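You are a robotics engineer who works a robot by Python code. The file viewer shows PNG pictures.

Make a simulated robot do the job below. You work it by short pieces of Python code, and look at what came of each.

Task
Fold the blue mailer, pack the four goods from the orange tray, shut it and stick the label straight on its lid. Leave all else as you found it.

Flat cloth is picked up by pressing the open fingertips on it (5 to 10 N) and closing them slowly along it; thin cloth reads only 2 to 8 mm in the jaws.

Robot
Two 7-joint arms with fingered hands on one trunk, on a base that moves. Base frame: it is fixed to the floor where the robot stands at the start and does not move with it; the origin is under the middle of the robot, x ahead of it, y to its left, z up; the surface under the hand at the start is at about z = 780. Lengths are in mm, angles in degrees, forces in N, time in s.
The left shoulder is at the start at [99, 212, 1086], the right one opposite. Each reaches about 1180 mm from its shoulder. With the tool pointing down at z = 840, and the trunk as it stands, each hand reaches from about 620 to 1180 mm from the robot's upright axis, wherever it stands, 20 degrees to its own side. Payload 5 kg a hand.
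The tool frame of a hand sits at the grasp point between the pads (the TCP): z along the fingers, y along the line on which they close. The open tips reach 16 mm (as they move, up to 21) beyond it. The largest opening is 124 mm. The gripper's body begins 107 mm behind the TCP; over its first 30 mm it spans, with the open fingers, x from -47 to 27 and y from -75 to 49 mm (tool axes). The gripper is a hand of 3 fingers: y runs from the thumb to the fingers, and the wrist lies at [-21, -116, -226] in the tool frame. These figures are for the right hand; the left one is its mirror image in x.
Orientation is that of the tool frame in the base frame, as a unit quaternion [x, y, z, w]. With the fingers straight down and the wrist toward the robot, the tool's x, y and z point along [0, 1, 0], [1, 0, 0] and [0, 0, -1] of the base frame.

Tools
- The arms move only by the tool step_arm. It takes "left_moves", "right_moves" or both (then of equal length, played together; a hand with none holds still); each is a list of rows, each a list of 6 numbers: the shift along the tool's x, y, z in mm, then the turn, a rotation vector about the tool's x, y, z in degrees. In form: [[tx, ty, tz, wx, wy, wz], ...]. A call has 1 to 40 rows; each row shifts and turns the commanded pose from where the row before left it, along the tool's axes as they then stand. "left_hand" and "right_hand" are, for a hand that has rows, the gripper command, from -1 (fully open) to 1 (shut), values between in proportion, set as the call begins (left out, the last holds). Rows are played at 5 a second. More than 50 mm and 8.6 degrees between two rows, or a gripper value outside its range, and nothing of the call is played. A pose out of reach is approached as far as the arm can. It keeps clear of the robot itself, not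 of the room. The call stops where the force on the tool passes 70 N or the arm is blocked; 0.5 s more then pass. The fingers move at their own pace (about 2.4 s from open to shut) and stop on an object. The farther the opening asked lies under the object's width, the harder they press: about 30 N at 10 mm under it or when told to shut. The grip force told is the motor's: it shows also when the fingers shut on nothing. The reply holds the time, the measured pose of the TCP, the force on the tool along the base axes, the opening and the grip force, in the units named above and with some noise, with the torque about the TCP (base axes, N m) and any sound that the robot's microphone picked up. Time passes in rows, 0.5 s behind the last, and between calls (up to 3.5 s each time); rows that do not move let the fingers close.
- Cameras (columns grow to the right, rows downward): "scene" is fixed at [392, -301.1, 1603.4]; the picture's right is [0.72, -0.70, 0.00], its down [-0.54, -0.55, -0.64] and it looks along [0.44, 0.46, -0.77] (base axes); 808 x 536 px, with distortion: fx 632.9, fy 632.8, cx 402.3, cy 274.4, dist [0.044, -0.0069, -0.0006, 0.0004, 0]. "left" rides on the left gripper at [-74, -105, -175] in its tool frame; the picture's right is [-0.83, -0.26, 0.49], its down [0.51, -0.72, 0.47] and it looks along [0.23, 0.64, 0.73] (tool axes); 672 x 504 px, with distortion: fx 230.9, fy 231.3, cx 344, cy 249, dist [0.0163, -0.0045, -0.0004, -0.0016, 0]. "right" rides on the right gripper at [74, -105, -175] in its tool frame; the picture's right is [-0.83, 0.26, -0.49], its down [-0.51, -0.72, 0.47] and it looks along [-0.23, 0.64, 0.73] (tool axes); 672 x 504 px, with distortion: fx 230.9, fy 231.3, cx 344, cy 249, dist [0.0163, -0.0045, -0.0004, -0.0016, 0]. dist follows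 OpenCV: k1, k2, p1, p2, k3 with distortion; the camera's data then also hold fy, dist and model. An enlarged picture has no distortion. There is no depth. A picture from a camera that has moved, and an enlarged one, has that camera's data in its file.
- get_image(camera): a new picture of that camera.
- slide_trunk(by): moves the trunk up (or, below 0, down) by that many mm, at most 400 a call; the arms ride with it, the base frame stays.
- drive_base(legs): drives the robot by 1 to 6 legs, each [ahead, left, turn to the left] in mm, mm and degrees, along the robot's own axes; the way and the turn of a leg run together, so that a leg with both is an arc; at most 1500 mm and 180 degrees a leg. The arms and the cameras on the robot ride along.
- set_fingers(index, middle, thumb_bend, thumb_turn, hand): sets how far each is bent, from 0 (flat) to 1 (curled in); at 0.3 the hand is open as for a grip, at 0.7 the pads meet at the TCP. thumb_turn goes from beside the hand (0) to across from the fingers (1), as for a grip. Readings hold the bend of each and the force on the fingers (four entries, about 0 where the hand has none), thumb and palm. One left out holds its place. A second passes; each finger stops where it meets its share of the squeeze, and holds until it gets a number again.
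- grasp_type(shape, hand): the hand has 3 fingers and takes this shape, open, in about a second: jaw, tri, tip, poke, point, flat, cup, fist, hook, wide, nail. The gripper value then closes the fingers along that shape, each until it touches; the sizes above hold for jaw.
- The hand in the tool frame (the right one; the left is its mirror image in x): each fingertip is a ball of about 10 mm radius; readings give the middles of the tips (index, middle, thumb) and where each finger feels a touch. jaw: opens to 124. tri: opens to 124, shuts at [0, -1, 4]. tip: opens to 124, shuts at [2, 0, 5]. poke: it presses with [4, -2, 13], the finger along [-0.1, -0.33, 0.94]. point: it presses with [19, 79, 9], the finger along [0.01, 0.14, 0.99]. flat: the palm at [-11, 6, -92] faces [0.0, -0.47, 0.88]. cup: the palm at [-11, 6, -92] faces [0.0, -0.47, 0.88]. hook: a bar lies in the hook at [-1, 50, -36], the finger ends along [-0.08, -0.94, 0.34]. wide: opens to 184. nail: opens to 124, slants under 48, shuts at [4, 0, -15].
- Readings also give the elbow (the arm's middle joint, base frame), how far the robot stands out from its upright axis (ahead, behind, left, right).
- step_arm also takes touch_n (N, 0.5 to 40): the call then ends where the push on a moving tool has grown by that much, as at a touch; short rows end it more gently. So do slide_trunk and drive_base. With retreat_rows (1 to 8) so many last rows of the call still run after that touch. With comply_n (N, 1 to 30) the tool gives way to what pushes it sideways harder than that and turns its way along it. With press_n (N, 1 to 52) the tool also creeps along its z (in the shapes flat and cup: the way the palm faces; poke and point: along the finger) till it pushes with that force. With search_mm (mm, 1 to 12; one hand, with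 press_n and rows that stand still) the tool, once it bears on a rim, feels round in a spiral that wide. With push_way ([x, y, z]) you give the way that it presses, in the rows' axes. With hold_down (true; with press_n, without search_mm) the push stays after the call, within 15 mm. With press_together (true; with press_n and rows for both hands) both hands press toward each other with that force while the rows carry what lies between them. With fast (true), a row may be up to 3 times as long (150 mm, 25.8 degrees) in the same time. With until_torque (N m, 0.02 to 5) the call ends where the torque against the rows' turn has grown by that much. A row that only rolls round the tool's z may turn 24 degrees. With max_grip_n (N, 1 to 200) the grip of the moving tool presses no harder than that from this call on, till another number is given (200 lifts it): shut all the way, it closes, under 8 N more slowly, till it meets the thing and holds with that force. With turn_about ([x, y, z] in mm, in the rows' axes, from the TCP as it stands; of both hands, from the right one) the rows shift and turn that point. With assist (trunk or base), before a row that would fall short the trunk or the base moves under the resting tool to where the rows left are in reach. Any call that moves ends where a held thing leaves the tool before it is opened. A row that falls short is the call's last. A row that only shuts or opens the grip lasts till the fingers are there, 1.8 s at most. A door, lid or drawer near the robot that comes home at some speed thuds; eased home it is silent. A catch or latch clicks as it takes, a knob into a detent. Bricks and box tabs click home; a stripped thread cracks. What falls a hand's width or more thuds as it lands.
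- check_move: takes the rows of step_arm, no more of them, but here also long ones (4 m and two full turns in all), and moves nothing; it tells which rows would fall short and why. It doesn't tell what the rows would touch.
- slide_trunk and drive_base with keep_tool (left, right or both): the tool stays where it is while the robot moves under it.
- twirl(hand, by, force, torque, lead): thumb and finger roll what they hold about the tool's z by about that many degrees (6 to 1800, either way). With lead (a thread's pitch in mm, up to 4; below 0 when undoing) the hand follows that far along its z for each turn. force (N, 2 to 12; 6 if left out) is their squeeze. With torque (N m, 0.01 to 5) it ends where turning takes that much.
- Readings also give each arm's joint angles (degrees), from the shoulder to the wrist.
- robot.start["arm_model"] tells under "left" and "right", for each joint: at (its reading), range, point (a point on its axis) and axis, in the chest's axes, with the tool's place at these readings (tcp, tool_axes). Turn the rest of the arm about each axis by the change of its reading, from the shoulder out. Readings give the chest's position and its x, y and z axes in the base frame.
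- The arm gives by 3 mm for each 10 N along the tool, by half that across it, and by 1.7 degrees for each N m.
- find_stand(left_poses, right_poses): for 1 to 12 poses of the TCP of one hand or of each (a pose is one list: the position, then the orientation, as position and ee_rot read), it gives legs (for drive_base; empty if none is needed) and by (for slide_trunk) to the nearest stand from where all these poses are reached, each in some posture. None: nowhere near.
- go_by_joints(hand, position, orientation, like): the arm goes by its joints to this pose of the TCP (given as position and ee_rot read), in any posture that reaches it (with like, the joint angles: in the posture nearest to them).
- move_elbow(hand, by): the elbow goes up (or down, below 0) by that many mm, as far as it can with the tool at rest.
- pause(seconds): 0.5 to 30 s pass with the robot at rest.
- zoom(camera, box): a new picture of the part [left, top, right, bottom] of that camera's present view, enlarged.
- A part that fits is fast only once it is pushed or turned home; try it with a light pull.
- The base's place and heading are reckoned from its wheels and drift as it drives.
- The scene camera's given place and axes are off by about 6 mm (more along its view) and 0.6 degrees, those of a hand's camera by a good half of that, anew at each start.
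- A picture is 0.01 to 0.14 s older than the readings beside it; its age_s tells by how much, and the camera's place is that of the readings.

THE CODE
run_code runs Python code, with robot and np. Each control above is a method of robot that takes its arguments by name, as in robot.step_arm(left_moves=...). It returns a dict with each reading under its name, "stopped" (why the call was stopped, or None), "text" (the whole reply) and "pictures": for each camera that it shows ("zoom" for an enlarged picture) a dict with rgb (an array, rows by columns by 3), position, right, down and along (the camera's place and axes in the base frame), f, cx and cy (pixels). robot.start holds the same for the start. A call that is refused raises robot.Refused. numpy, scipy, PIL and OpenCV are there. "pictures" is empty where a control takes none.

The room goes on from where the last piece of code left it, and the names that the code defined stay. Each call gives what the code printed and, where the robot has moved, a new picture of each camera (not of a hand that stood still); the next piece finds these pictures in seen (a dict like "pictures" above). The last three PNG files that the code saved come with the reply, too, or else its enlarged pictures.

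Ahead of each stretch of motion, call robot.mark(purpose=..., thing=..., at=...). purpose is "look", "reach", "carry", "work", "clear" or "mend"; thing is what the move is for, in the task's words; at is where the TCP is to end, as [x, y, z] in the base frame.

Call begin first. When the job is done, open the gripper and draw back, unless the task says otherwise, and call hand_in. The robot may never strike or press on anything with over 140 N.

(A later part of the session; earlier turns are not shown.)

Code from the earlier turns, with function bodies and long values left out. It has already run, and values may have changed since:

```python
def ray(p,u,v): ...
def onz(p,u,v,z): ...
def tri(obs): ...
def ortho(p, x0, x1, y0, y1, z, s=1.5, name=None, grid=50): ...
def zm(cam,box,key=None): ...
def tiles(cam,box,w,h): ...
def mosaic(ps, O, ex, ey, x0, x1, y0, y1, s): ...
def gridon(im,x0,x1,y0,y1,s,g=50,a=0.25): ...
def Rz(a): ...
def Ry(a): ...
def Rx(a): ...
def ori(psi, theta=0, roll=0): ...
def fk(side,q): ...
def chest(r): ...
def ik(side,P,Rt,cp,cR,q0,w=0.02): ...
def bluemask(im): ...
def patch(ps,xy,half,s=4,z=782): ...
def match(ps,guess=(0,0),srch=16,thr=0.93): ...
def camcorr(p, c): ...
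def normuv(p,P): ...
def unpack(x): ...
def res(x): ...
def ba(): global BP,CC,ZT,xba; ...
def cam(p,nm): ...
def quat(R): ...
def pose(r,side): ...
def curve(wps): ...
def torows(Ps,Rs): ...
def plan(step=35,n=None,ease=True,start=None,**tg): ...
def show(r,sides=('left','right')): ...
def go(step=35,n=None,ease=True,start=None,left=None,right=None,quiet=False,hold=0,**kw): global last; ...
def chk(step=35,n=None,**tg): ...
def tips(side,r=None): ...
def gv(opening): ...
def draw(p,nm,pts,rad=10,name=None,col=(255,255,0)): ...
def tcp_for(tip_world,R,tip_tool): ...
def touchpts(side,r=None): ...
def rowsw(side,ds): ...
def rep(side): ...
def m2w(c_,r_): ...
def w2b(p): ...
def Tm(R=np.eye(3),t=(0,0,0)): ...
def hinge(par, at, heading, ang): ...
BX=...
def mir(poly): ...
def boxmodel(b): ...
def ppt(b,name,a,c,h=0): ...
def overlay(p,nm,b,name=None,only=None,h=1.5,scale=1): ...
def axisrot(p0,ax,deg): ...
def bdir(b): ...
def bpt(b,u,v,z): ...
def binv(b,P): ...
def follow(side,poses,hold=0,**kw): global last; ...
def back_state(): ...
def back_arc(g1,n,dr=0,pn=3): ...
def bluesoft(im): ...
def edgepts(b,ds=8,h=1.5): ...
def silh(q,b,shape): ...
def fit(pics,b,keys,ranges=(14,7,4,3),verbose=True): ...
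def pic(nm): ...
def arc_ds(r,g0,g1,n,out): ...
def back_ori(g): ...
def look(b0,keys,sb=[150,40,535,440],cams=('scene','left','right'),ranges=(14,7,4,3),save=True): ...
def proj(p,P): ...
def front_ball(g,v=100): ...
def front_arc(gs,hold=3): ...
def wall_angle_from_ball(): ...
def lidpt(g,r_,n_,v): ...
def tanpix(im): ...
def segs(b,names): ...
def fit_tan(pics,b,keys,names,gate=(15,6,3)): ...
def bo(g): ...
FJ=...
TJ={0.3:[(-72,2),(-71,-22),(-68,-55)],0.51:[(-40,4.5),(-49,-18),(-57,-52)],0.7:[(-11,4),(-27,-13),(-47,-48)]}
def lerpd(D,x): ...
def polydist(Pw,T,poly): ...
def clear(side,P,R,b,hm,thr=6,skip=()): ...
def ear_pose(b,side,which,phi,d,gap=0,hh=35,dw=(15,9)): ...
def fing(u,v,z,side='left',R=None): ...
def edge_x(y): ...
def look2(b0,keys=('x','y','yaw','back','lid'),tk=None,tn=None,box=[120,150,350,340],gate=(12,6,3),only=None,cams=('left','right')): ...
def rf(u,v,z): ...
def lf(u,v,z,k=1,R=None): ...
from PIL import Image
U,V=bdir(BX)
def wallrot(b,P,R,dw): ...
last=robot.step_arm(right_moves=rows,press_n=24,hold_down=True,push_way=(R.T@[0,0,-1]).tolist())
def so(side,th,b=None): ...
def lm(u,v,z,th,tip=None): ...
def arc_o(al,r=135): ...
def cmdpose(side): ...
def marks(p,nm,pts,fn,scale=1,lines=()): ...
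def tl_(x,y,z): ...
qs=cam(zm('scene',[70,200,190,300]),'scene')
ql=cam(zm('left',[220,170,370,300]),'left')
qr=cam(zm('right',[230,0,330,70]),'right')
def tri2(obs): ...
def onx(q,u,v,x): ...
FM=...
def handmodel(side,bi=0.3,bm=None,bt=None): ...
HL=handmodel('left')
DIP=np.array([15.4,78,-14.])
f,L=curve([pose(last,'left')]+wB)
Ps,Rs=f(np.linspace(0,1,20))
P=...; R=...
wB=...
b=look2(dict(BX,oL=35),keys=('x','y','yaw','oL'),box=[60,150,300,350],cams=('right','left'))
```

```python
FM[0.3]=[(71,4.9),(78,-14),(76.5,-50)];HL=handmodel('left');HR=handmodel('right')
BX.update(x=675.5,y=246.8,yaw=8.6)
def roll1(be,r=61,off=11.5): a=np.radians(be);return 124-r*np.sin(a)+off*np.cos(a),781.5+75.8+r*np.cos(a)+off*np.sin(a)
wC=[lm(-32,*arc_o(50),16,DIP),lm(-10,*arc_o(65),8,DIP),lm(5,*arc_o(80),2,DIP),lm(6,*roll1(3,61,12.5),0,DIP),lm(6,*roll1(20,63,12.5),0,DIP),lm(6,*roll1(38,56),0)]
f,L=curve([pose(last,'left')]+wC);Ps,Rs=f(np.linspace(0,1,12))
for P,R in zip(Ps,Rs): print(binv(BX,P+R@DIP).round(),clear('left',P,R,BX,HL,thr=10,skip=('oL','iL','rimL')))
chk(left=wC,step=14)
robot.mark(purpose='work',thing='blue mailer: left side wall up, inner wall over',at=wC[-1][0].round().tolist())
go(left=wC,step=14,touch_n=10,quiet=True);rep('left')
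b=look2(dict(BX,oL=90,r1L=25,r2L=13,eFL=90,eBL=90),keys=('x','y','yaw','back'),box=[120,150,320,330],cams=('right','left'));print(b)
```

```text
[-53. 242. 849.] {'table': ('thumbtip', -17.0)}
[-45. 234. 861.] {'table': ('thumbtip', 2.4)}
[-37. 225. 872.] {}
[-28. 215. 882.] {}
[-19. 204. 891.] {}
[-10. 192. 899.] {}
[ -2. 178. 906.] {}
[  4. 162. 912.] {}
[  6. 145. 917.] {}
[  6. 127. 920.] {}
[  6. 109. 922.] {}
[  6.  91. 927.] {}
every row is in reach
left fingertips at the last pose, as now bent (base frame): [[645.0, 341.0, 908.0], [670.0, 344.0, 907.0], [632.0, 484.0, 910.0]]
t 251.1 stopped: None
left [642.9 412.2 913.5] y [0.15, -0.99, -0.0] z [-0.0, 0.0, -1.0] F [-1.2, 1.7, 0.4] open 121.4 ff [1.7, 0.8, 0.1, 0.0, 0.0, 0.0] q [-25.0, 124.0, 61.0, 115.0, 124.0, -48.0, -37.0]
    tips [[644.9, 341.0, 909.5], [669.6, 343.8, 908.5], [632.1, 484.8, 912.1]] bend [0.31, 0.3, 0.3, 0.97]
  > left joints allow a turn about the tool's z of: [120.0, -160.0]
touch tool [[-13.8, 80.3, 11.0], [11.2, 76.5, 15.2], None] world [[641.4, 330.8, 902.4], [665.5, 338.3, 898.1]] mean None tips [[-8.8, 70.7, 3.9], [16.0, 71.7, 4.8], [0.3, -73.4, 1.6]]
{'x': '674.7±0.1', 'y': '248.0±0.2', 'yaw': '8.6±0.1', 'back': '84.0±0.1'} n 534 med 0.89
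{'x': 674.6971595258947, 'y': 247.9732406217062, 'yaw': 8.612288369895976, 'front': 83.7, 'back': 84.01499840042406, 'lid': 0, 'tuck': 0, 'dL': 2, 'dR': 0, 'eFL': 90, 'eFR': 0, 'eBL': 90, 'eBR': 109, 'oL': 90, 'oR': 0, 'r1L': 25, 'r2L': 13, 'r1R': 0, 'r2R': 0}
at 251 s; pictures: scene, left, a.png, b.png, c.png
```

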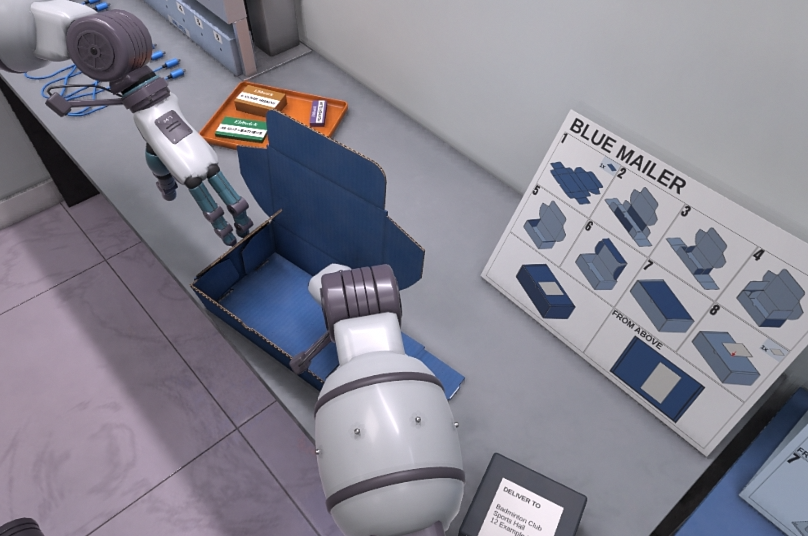

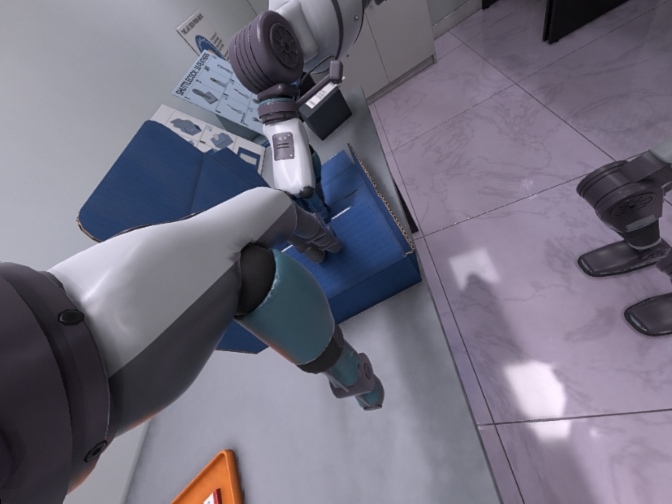

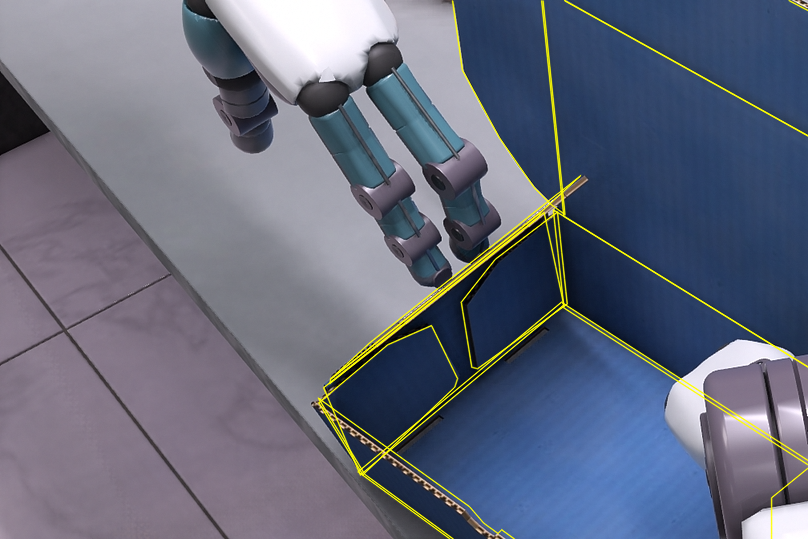

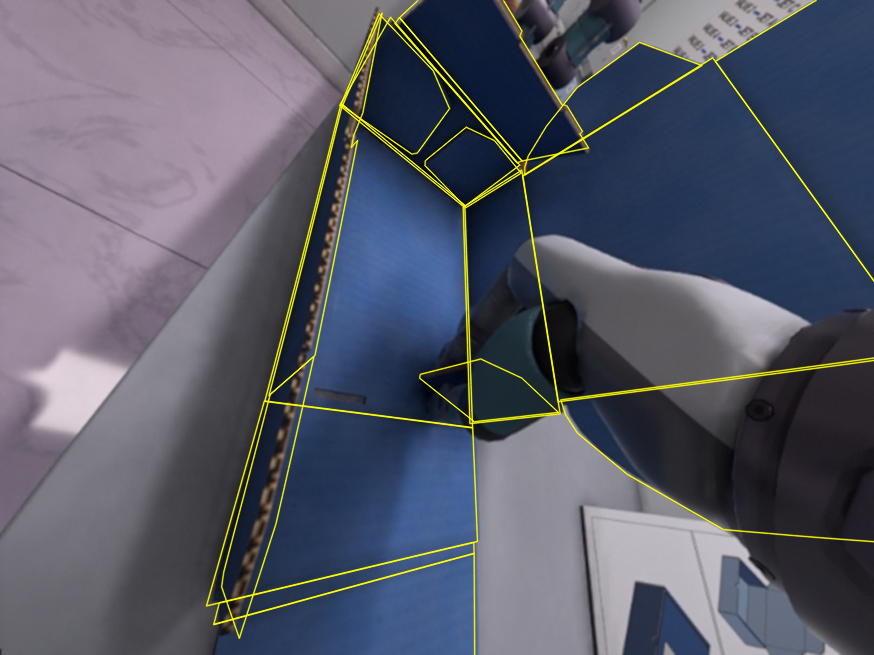

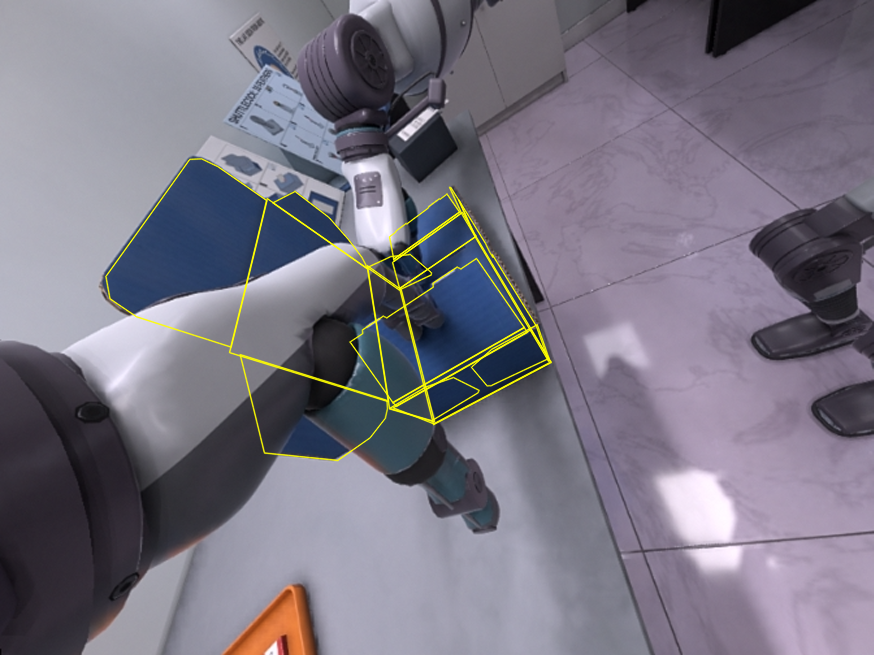

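```python
BX.update(x=675.0,y=247.3,yaw=8.6)
R=so('left',0);ps=[]
for i,be in enumerate((44,51,59,67,75,82,88)):
    y=max(37.7,71-5.2*(i+1));v,z=roll1(be,56+(65-56)*(i+1)/7)
    ps.append((tcp_for(bpt(BX,10,v,z),R,[15.4,y,5]),R))
print([binv(BX,p[0]).round() for p in ps])
robot.mark(purpose='work',thing='blue mailer: left inner wall over and down',at=ps[-1][0].round().tolist())
last=follow('left',ps,left_hand=gv(58));rep('left')
print([binv(BX,t).round(1) for t in tips('left')])
b=look2(dict(BX,oL=90,r1L=70,r2L=18,eFL=90,eBL=90),keys=('x','y','yaw','back'),box=[160,190,320,320],cams=('right','left'));print(b)
```

```text
[array([ -5., 158., 911.]), array([ -5., 146., 908.]), array([ -5., 134., 903.]), array([ -5., 122., 897.]), array([ -5., 112., 890.]), array([ -5., 102., 883.]), array([ -5.,  97., 876.])]
t 253.0 stopped: None
left [654.7 341.9 876.1] y [0.15, -0.99, -0.0] z [-0.0, -0.0, -1.0] F [-0.8, 0.7, 1.8] open 54.1 ff [1.5, 0.8, 0.0, 0.1, 0.1, 0.1] q [-28.0, 133.0, 60.0, 114.0, 122.0, -40.0, -32.0]
    tips [[653.3, 302.7, 870.2], [675.8, 306.8, 872.6], [649.0, 379.7, 873.2]] bend [0.51, 0.52, 0.54, 1.0]
  > left joints allow a turn about the tool's z of: [80.0, -20.0]
touch tool [[-13.9, 41.1, 16.1], [10.2, 35.6, 15.7], None] world [[647.2, 299.2, 860.0], [670.1, 308.3, 860.4]] mean None tips [[-7.3, 38.5, 5.9], [15.5, 37.9, 3.5], [0.1, -38.2, 2.9]]
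[array([-13.2,  58.1, 870.2]), array([  9.6,  58.7, 872.6]), array([ -5.9, 134.8, 873.2])]
{'x': '675.1±0.2', 'y': '248.9±0.2', 'yaw': '8.5±0.1', 'back': '84.2±0.1'} n 562 med 0.81
{'x': 675.0510953464731, 'y': 248.8813936982323, 'yaw': 8.485014633641205, 'front': 83.7, 'back': 84.19603814245009, 'lid': 0, 'tuck': 0, 'dL': 2, 'dR': 0, 'eFL': 90, 'eFR': 0, 'eBL': 90, 'eBR': 109, 'oL': 90, 'oR': 0, 'r1L': 70, 'r2L': 18, 'r1R': 0, 'r2R': 0}
at 253 s; pictures: scene, left, a.png, b.png, c.png
```

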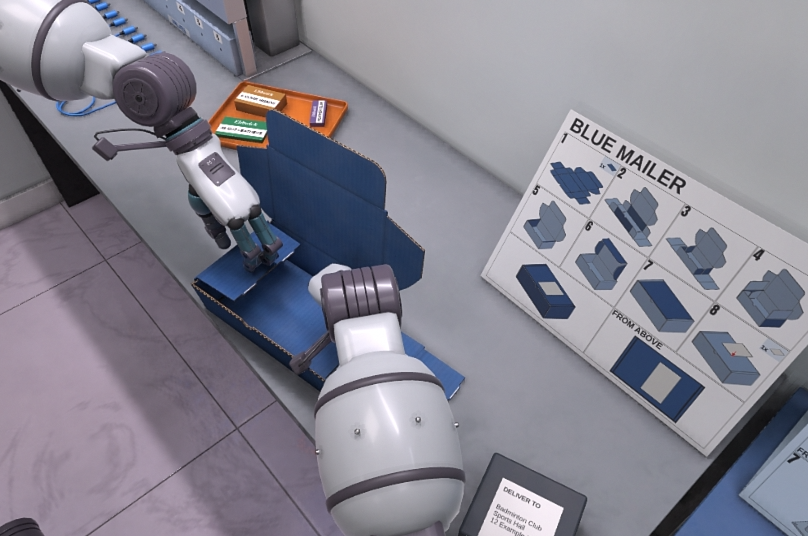

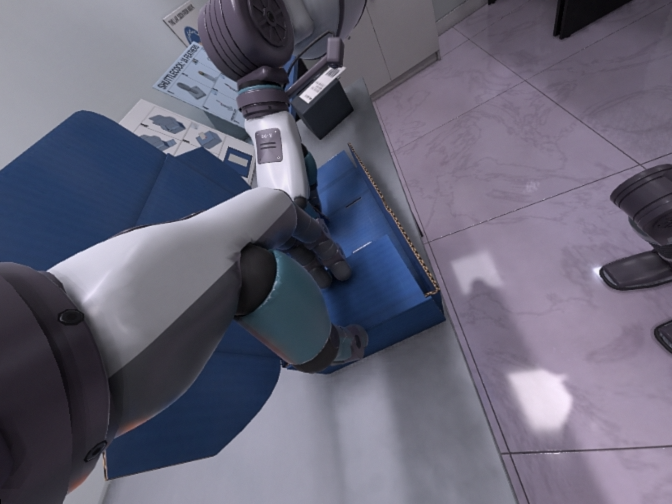

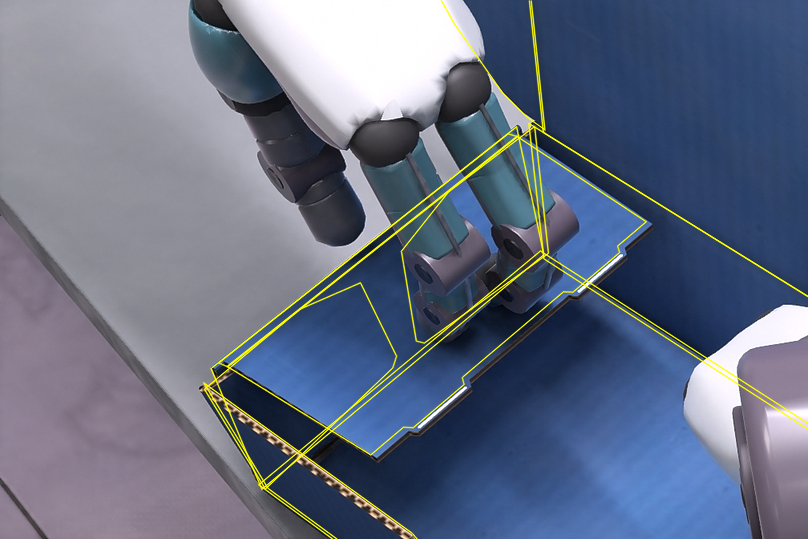

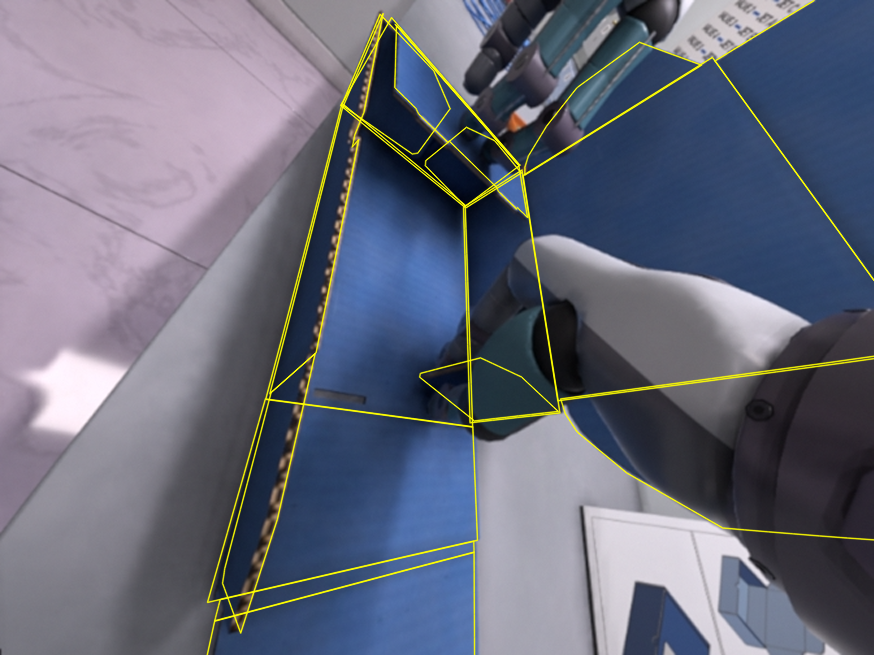

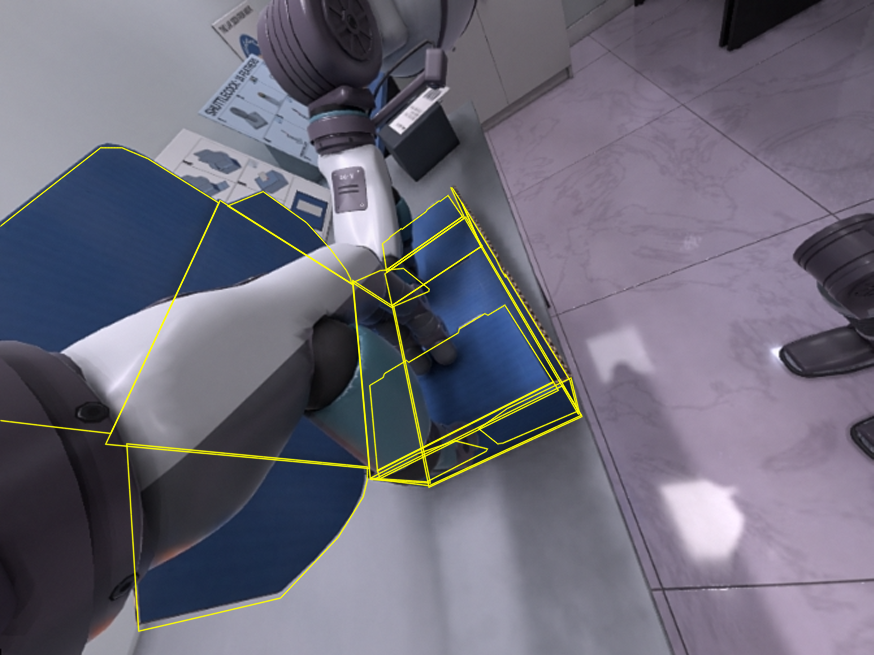

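```python
ds=[V*1.5+[0,0,-4],V*0.8+[0,0,-5],[0,0,-5],[0,0,-5],[0,0,-5],V*-0.5+[0,0,-5],V*-0.5+[0,0,-5],[0,0,-5],[0,0,-3]]
last=robot.step_arm(left_moves=rowsw('left',ds),touch_n=9);rep('left');rep('right')
print([binv(BX,t).round(1) for t in tips('left')])
b=look2(dict(BX,oL=90,r1L=80,r2L=45,eFL=90,eBL=90),keys=(),tk=('r2L','oL'),tn=('iL',),box=[160,190,320,320],cams=('right','left'));print(b)
```

```text
t 255.3 stopped: None
left [654.6 344.3 833. ] y [0.15, -0.99, -0.0] z [-0.0, -0.0, -1.0] F [0.0, -0.1, 1.0] open 58.7 ff [0.0, 1.6, 0.0, 0.0, 0.0, 0.1] q [-31.0, 134.0, 58.0, 114.0, 119.0, -37.0, -32.0]
    tips [[653.2, 305.1, 827.1], [676.5, 308.2, 827.9], [648.2, 384.3, 829.6]] bend [0.51, 0.5, 0.51, 1.0]
  > left joints allow a turn about the tool's z of: [80.0, -20.0]
touch tool [None, [20.1, 37.9, 16.4], None] world [[680.2, 309.9, 816.6]] mean None tips [[-7.3, 38.5, 5.9], [16.2, 39.0, 5.1], [-0.3, -40.5, 3.4]]
t 255.3 stopped: None
right [722.6 153.  800.8] y [0.24, 0.97, -0.0] z [0.27, -0.07, -0.96] F [-1.7, -0.5, 23.3] open 0.0 ff [36.8, 2.5, 0.0, 0.1, 18.8, 0.0] q [101.0, 53.0, -67.0, 114.0, 77.0, -59.0, -24.0]
    tips [[716.6, 156.6, 794.6], [740.0, 155.6, 802.0], [721.2, 138.6, 797.2]] bend [0.71, 0.71, 0.69, 1.0]
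  > left joints allow a turn about the tool's z of: [80.0, -20.0]
touch tool [[11.0, 0.8, 10.3], [-15.9, -2.1, 3.2], [-0.7, -7.0, 4.2]] world [[715.3, 155.6, 787.9], [737.8, 147.1, 802.1], [722.7, 145.8, 797.0]] mean None tips [[8.1, 2.1, 4.1], [-16.0, 6.6, 3.4], [-1.0, -14.3, 4.0]]
[array([-12.9,  60.4, 827.1]), array([ 10.6,  60. , 827.9]), array([ -6.1, 139.5, 829.6])]
tan {'r2L': 47.7, 'oL': 91.4} [207, 52, 0] 1.42
{'x': 675.0, 'y': 247.3, 'yaw': 8.6, 'front': 83.7, 'back': 84.4, 'lid': 0, 'tuck': 0, 'dL': 2, 'dR': 0, 'eFL': 90, 'eFR': 0, 'eBL': 90, 'eBR': 109, 'oL': 91.36446577891978, 'oR': 0, 'r1L': 80, 'r2L': 47.66622241063647, 'r1R': 0, 'r2R': 0}
at 255 s; pictures: scene, left, a.png, b.png, c.png
```

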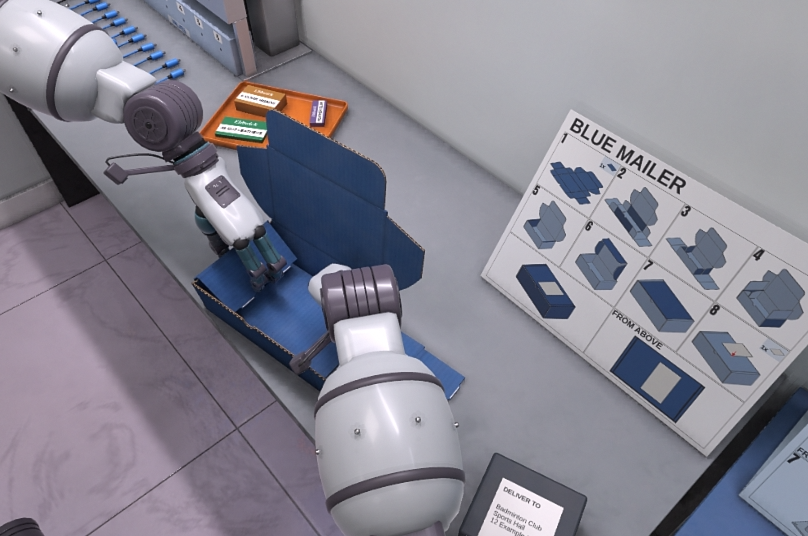

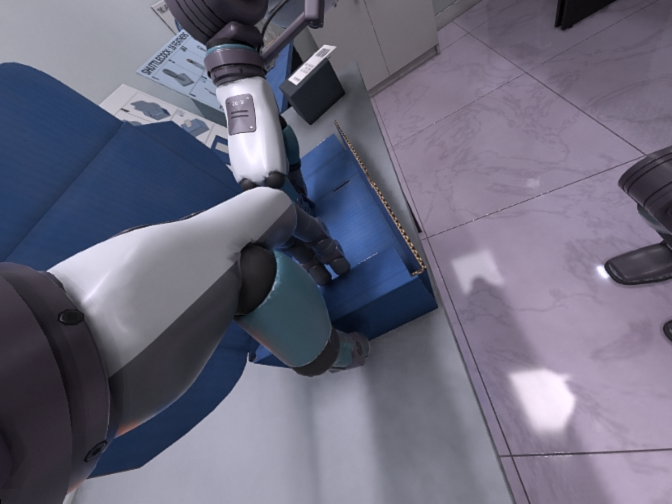

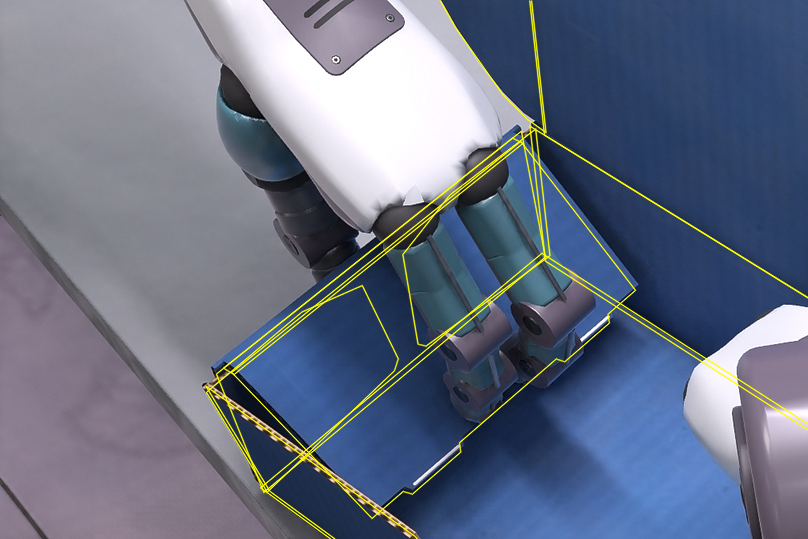

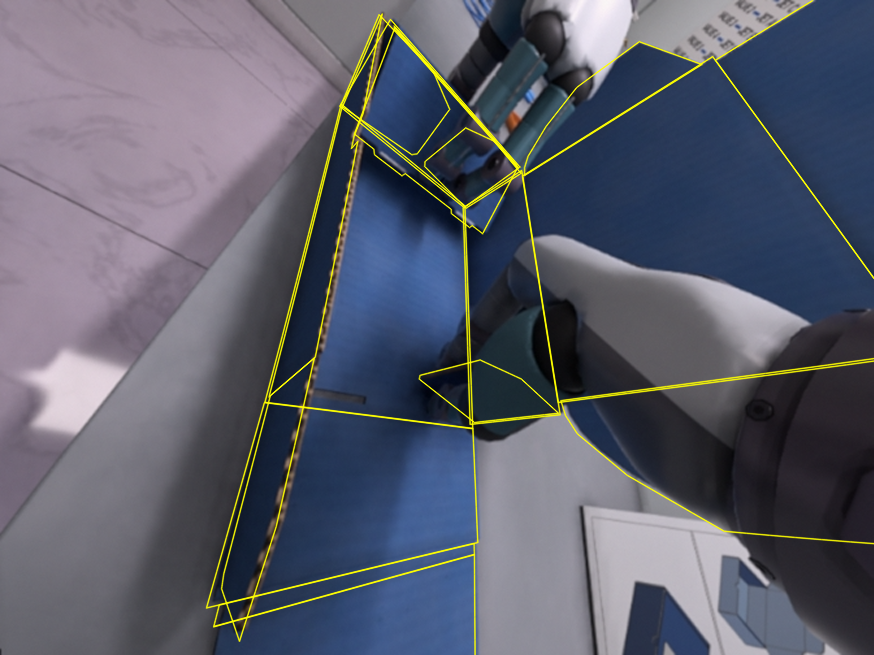

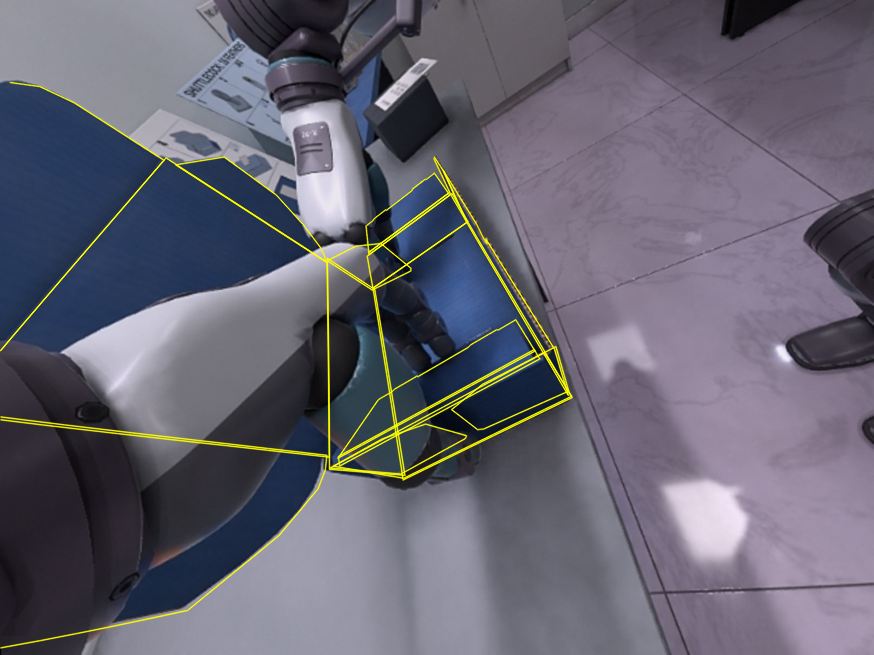

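```python
ds=[V*4+[0,0,-4],V*4+[0,0,-6],V*3+[0,0,-6]]
last=robot.step_arm(left_moves=rowsw('left',ds),left_hand=gv(30));rep('left')
print([binv(BX,t).round(1) for t in tips('left')])
b=look2(dict(BX,oL=90,r1L=85,r2L=65,eFL=90,eBL=90),keys=(),box=[160,190,320,320],cams=('right','left'))
```

```text
t 256.6 stopped: None
left [653.1 354.3 817.4] y [0.16, -0.99, -0.0] z [-0.0, -0.0, -1.0] F [1.6, -1.4, 0.8] open 47.4 ff [2.1, 0.1, 0.0, 0.1, 0.0, 0.1] q [-32.0, 132.0, 57.0, 114.0, 118.0, -36.0, -33.0]
    tips [[650.1, 320.4, 812.2], [673.7, 322.6, 812.9], [649.1, 384.2, 814.1]] bend [0.55, 0.54, 0.56, 1.0]
  > left joints allow a turn about the tool's z of: [80.0, -20.0]
touch tool [[-8.9, 25.7, 8.8], None, None] world [[648.3, 327.5, 808.6]] mean None tips [[-8.2, 33.0, 5.2], [15.4, 34.5, 4.5], [0.7, -30.2, 3.3]]
[array([-13.7,  76. , 812.2]), array([  9.9,  74.7, 812.9]), array([ -5.1, 139.3, 814.1])]
at 257 s; pictures: scene, left, a.png, b.png, c.png
```

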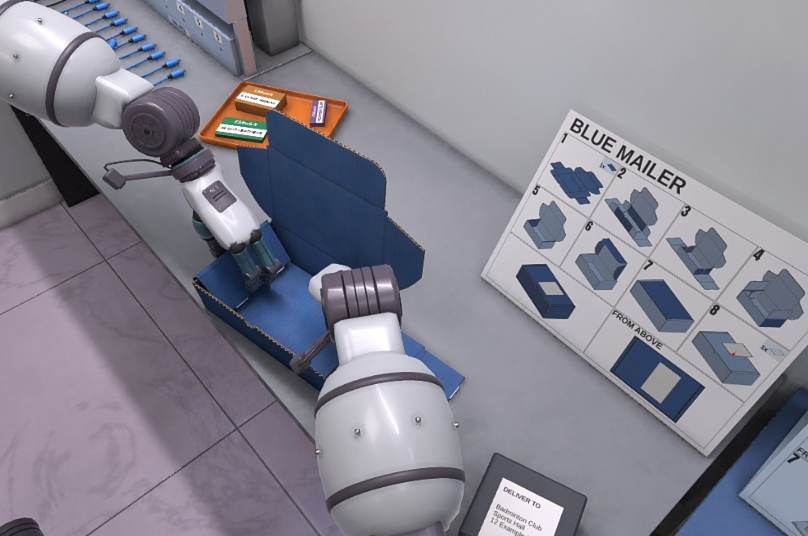

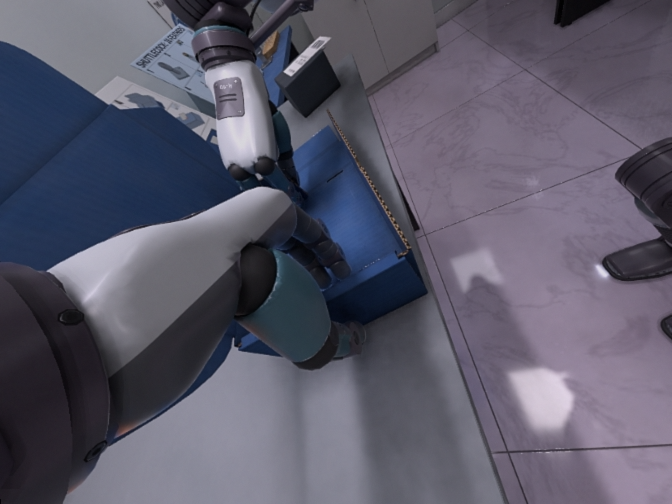

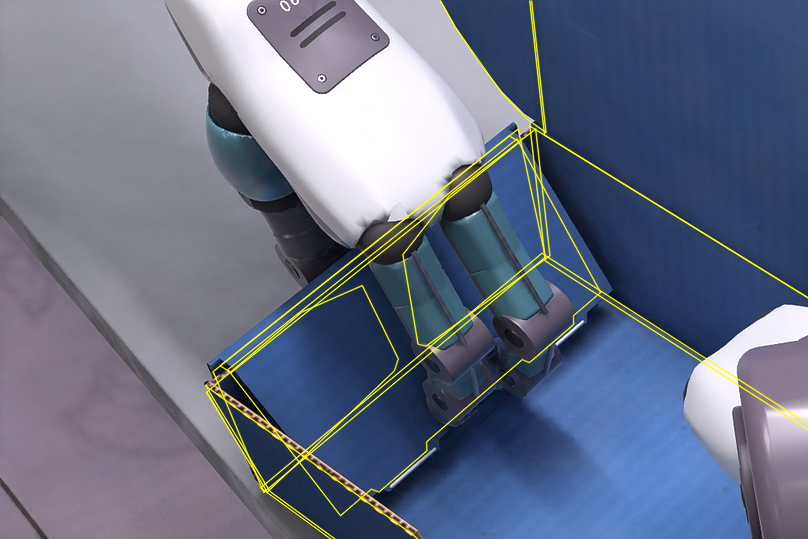

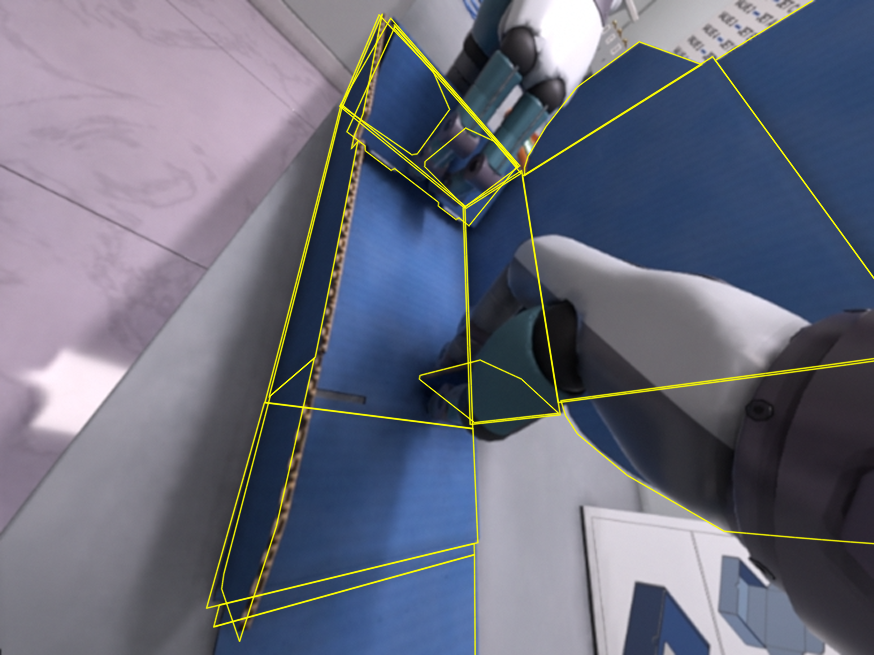

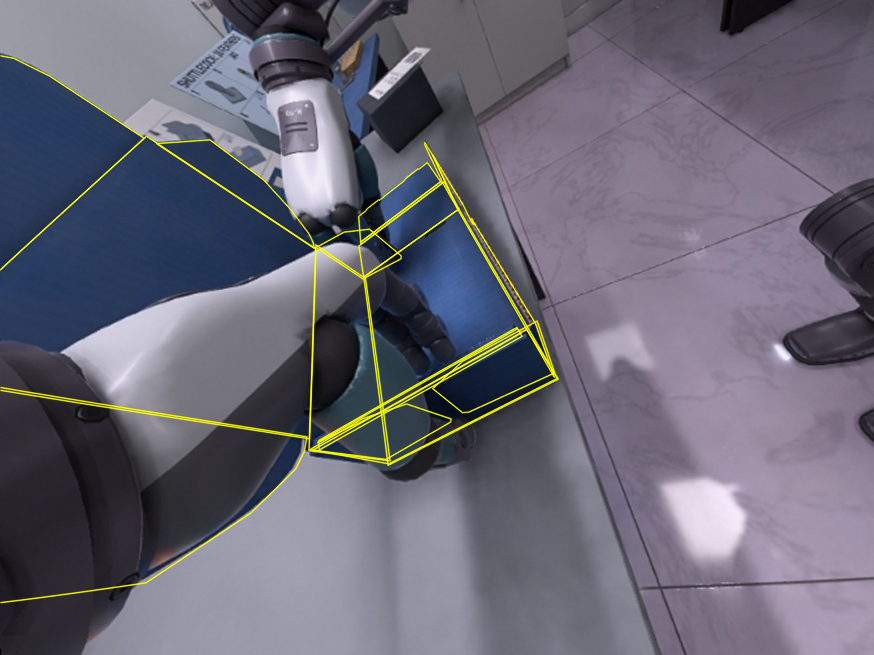

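```python
g=robot.get_image('left');print([k for k in g if k!='pictures'])
last=robot.pause(0.5);rep('left')
print([binv(BX,t).round(1) for t in tips('left')])
b=look2(dict(BX,oL=90,r1L=85,r2L=65,eFL=90,eBL=90),keys=(),box=[160,190,320,320],cams=('right','left'),only=['base'])
```

```text
Traceback (most recent call last):
  File "code98", line 2, in <module>
    g=robot.get_image('left');print([k for k in g if k!='pictures'])
TypeError: Robot.__getattr__.<locals>.call() takes 0 positional arguments but 1 was given
at 257 s; pictures: none, as the robot has not moved
```

```python
g=robot.get_image(camera='left');print([k for k in g if k!='pictures'])
if 'left_opening' in g: last=g
else: last=robot.pause(seconds=0.5)
rep('left')
print([binv(BX,t).round(1) for t in tips('left')])
b=look2(dict(BX,oL=90,r1L=85,r2L=65,eFL=90,eBL=90),keys=(),box=[160,190,320,320],cams=('right','left'),only=['base'])
```

```text
['stopped', 'text', 'taken']
t 257.8 stopped: None
left [652.9 354.3 817.1] y [0.15, -0.99, -0.0] z [-0.0, -0.0, -1.0] F [1.2, -0.9, -0.4] open 36.5 ff [1.9, 0.2, 0.0, 0.0, 1.7, 0.0] q [-32.0, 132.0, 57.0, 114.0, 118.0, -36.0, -33.0]
    tips [[649.6, 324.9, 811.2], [672.6, 326.6, 811.9], [648.4, 379.8, 813.4]] bend [0.58, 0.57, 0.59, 1.0]
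touch tool [[-7.4, 20.8, 9.3], None, [-0.4, -15.0, 2.8]] world [[648.8, 332.6, 807.8], [650.2, 369.1, 814.3]] mean [0.42, -1.44, 0.11] tips [[-7.8, 28.5, 5.9], [15.2, 30.4, 5.2], [-0.5, -25.9, 3.7]]
[array([-13.5,  80.6, 811.2]), array([  9.5,  78.8, 811.9]), array([ -6.5, 135. , 813.4])]
at 258 s; pictures: scene, left, a.png, b.png, c.png
```

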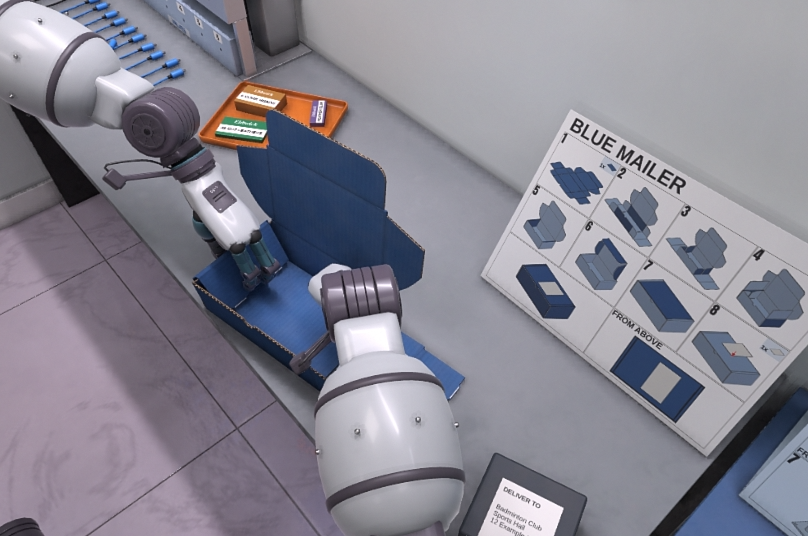

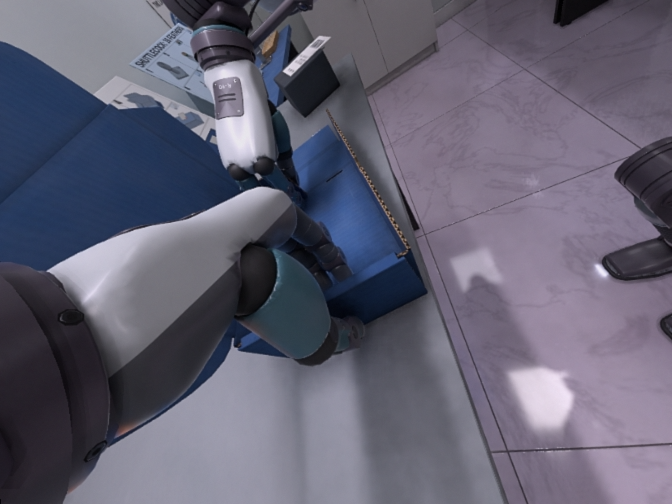

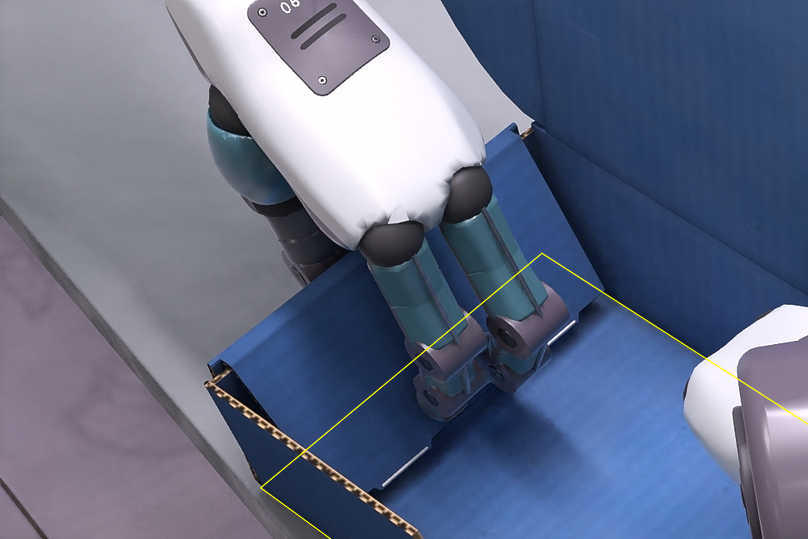

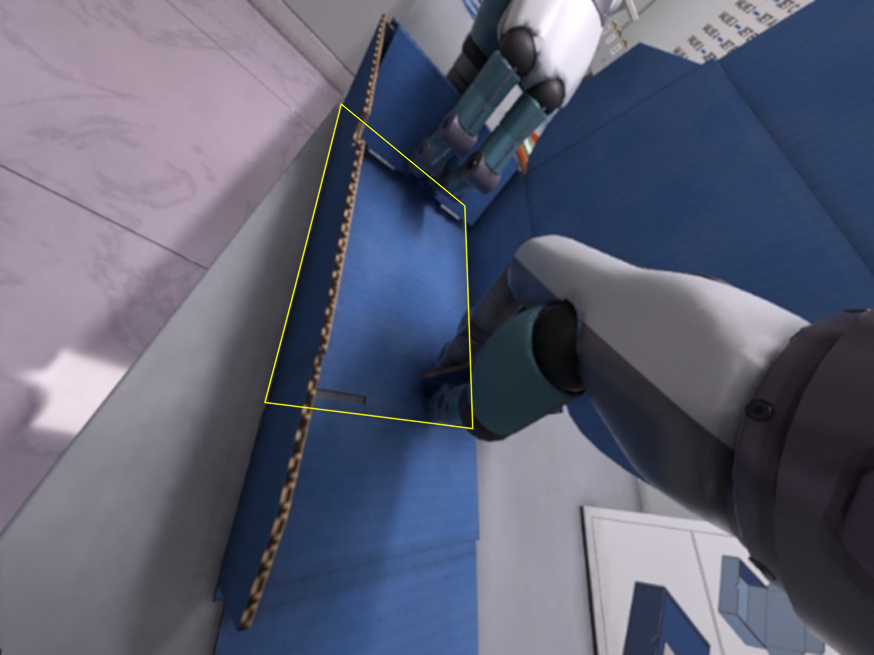

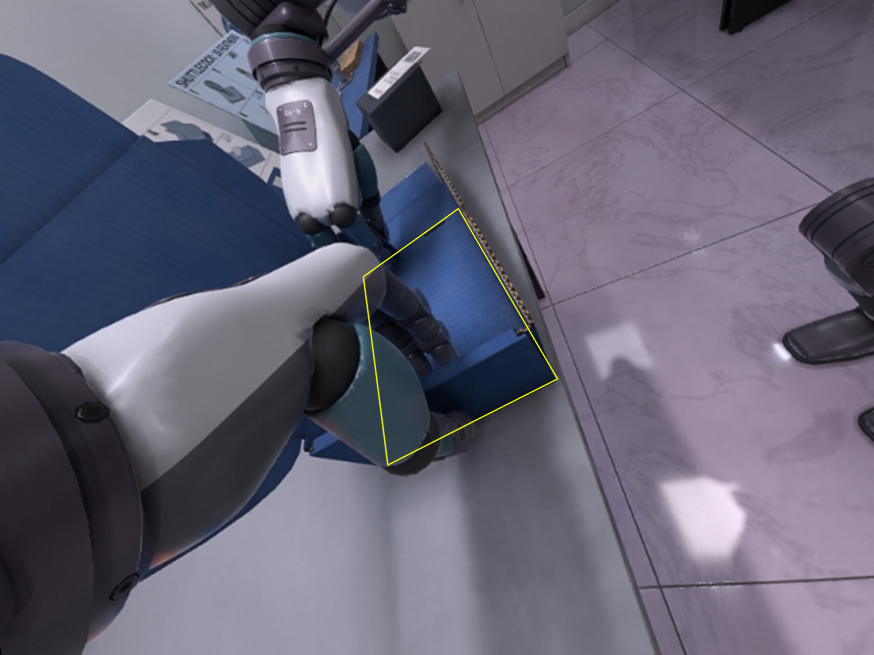

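```python
ds=[V*1.3]*10+[[0,0,0]]*3
last=robot.step_arm(left_moves=rowsw('left',ds),left_hand=1,max_grip_n=30);rep('left');print(last['left_finger_force'])
print([binv(BX,t).round(1) for t in tips('left')])
b=look2(dict(BX,oL=90,r1L=85,r2L=90,eFL=90,eBL=90),keys=(),box=[170,210,300,320],cams=('right',),only=['base'])
```

```text
t 260.9 stopped: None
left [651.3 367.  816.6] y [0.15, -0.99, 0.0] z [-0.0, -0.0, -1.0] F [-0.1, -1.7, 0.1] open 9.6 ff [17.2, 8.6, 0.1, 0.0, 24.1, 0.0] q [-32.0, 131.0, 57.0, 114.0, 118.0, -37.0, -35.0]
    tips [[645.2, 353.3, 812.4], [669.3, 354.9, 813.9], [648.1, 376.2, 814.7]] bend [0.69, 0.69, 0.68, 1.0]
  > left joints allow a turn about the tool's z of: [90.0, -20.0]
touch tool [[-7.9, 5.2, 4.5], [16.4, 7.3, 3.2], [-0.7, -3.6, 1.7]] world [[644.3, 360.6, 812.1], [668.6, 362.3, 813.4], [650.1, 370.4, 814.9]] mean [0.11, -1.02, -0.11] tips [[-8.1, 12.6, 4.2], [15.9, 14.7, 2.7], [-1.7, -9.6, 1.9]]
29.5
[array([-13.6, 109.3, 812.4]), array([ 10.4, 107.3, 813.9]), array([ -7.3, 131.5, 814.7])]
at 261 s; pictures: scene, left, a.png, b.png
```

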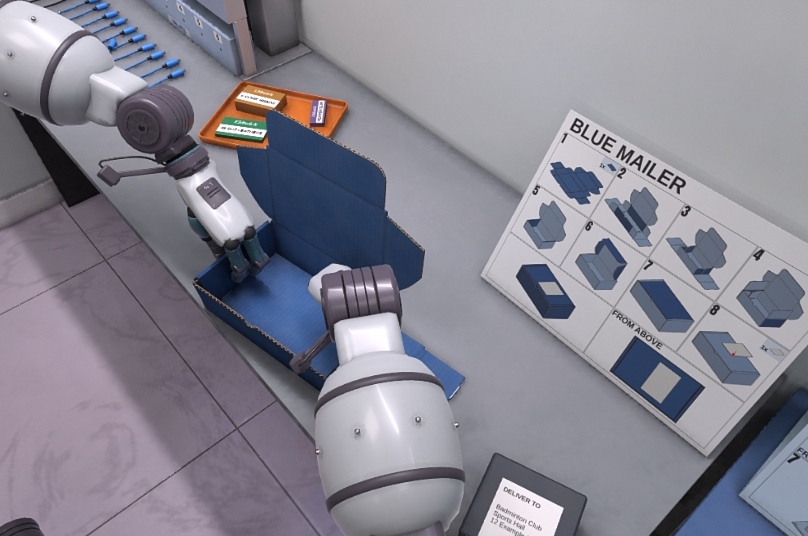

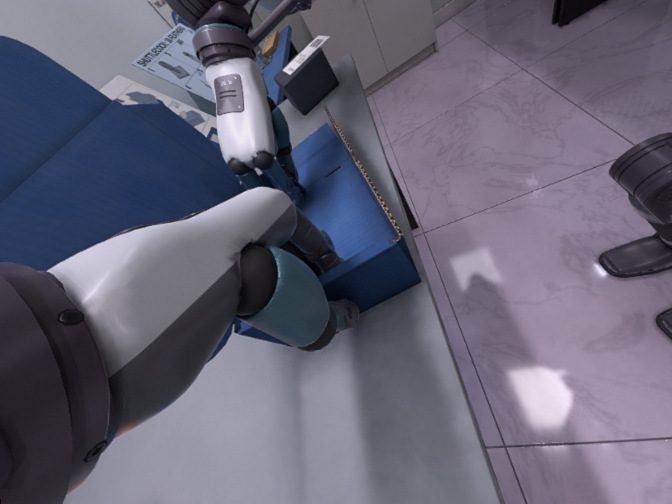

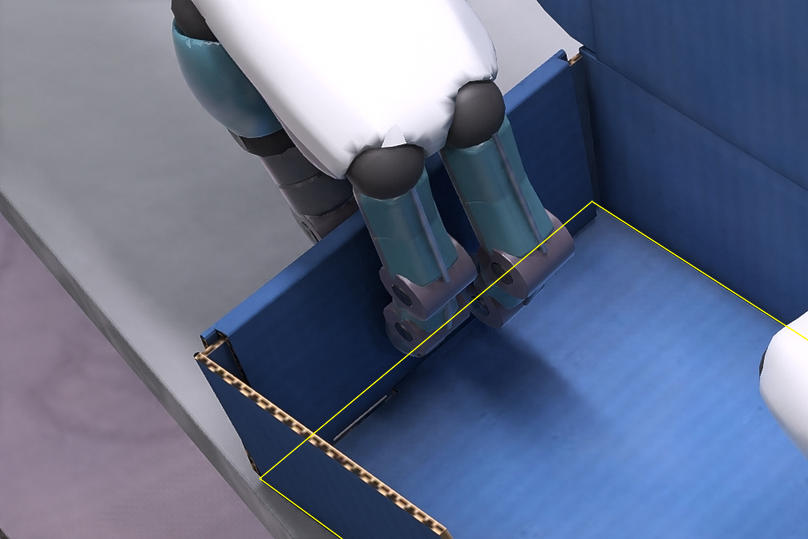

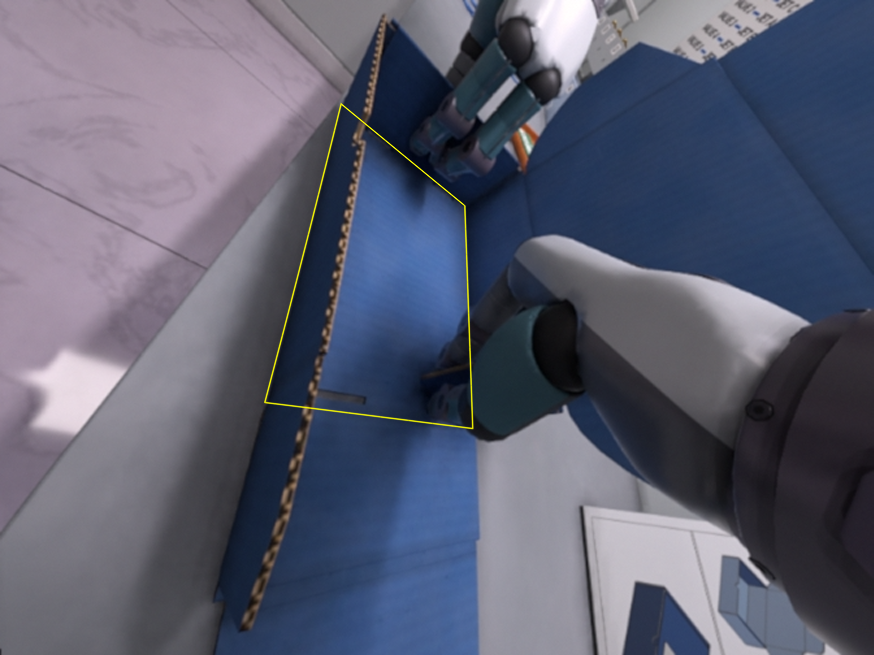

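```python
robot.mark(purpose='work',thing='blue mailer: press the left tabs into their slots',at=(pose(last,'left')[0]-[0,0,10]).round().tolist())
last=robot.step_arm(left_moves=rowsw('left',[[0,0,-2.5]]*4),touch_n=32);rep('left');print(last['text'][-300:] if 'click' in last['text'] else 'no click')
print([binv(BX,t).round(1) for t in tips('left')])
Image.fromarray(zm('scene',[185,215,290,320])['rgb']).save('a.png')
```

```text
t 261.9 stopped: None
left [653.  366.6 816.3] y [0.15, -0.99, 0.0] z [0.0, -0.0, -1.0] F [-1.1, 1.2, 17.1] open 10.0 ff [18.5, 9.4, 0.0, 0.0, 29.7, 0.0] q [-32.0, 131.0, 57.0, 114.0, 118.0, -36.0, -35.0]
    tips [[646.3, 352.9, 812.4], [670.3, 356.0, 813.3], [649.7, 377.6, 814.0]] bend [0.7, 0.69, 0.68, 1.0]
  > left joints allow a turn about the tool's z of: [90.0, -20.0]
touch tool [[-8.5, 6.2, 4.5], [16.1, 6.5, 2.4], [-1.5, -2.6, 1.6]] world [[645.6, 359.2, 811.8], [669.9, 362.6, 813.9], [651.1, 368.9, 814.7]] mean None tips [[-8.7, 12.5, 3.9], [15.5, 13.1, 3.1], [-1.6, -11.4, 2.3]]
no click
[array([-12.6, 108.7, 812.4]), array([ 11.6, 108.2, 813.3]), array([ -5.6, 132.6, 814. ])]
at 262 s; pictures: scene, a.png
```

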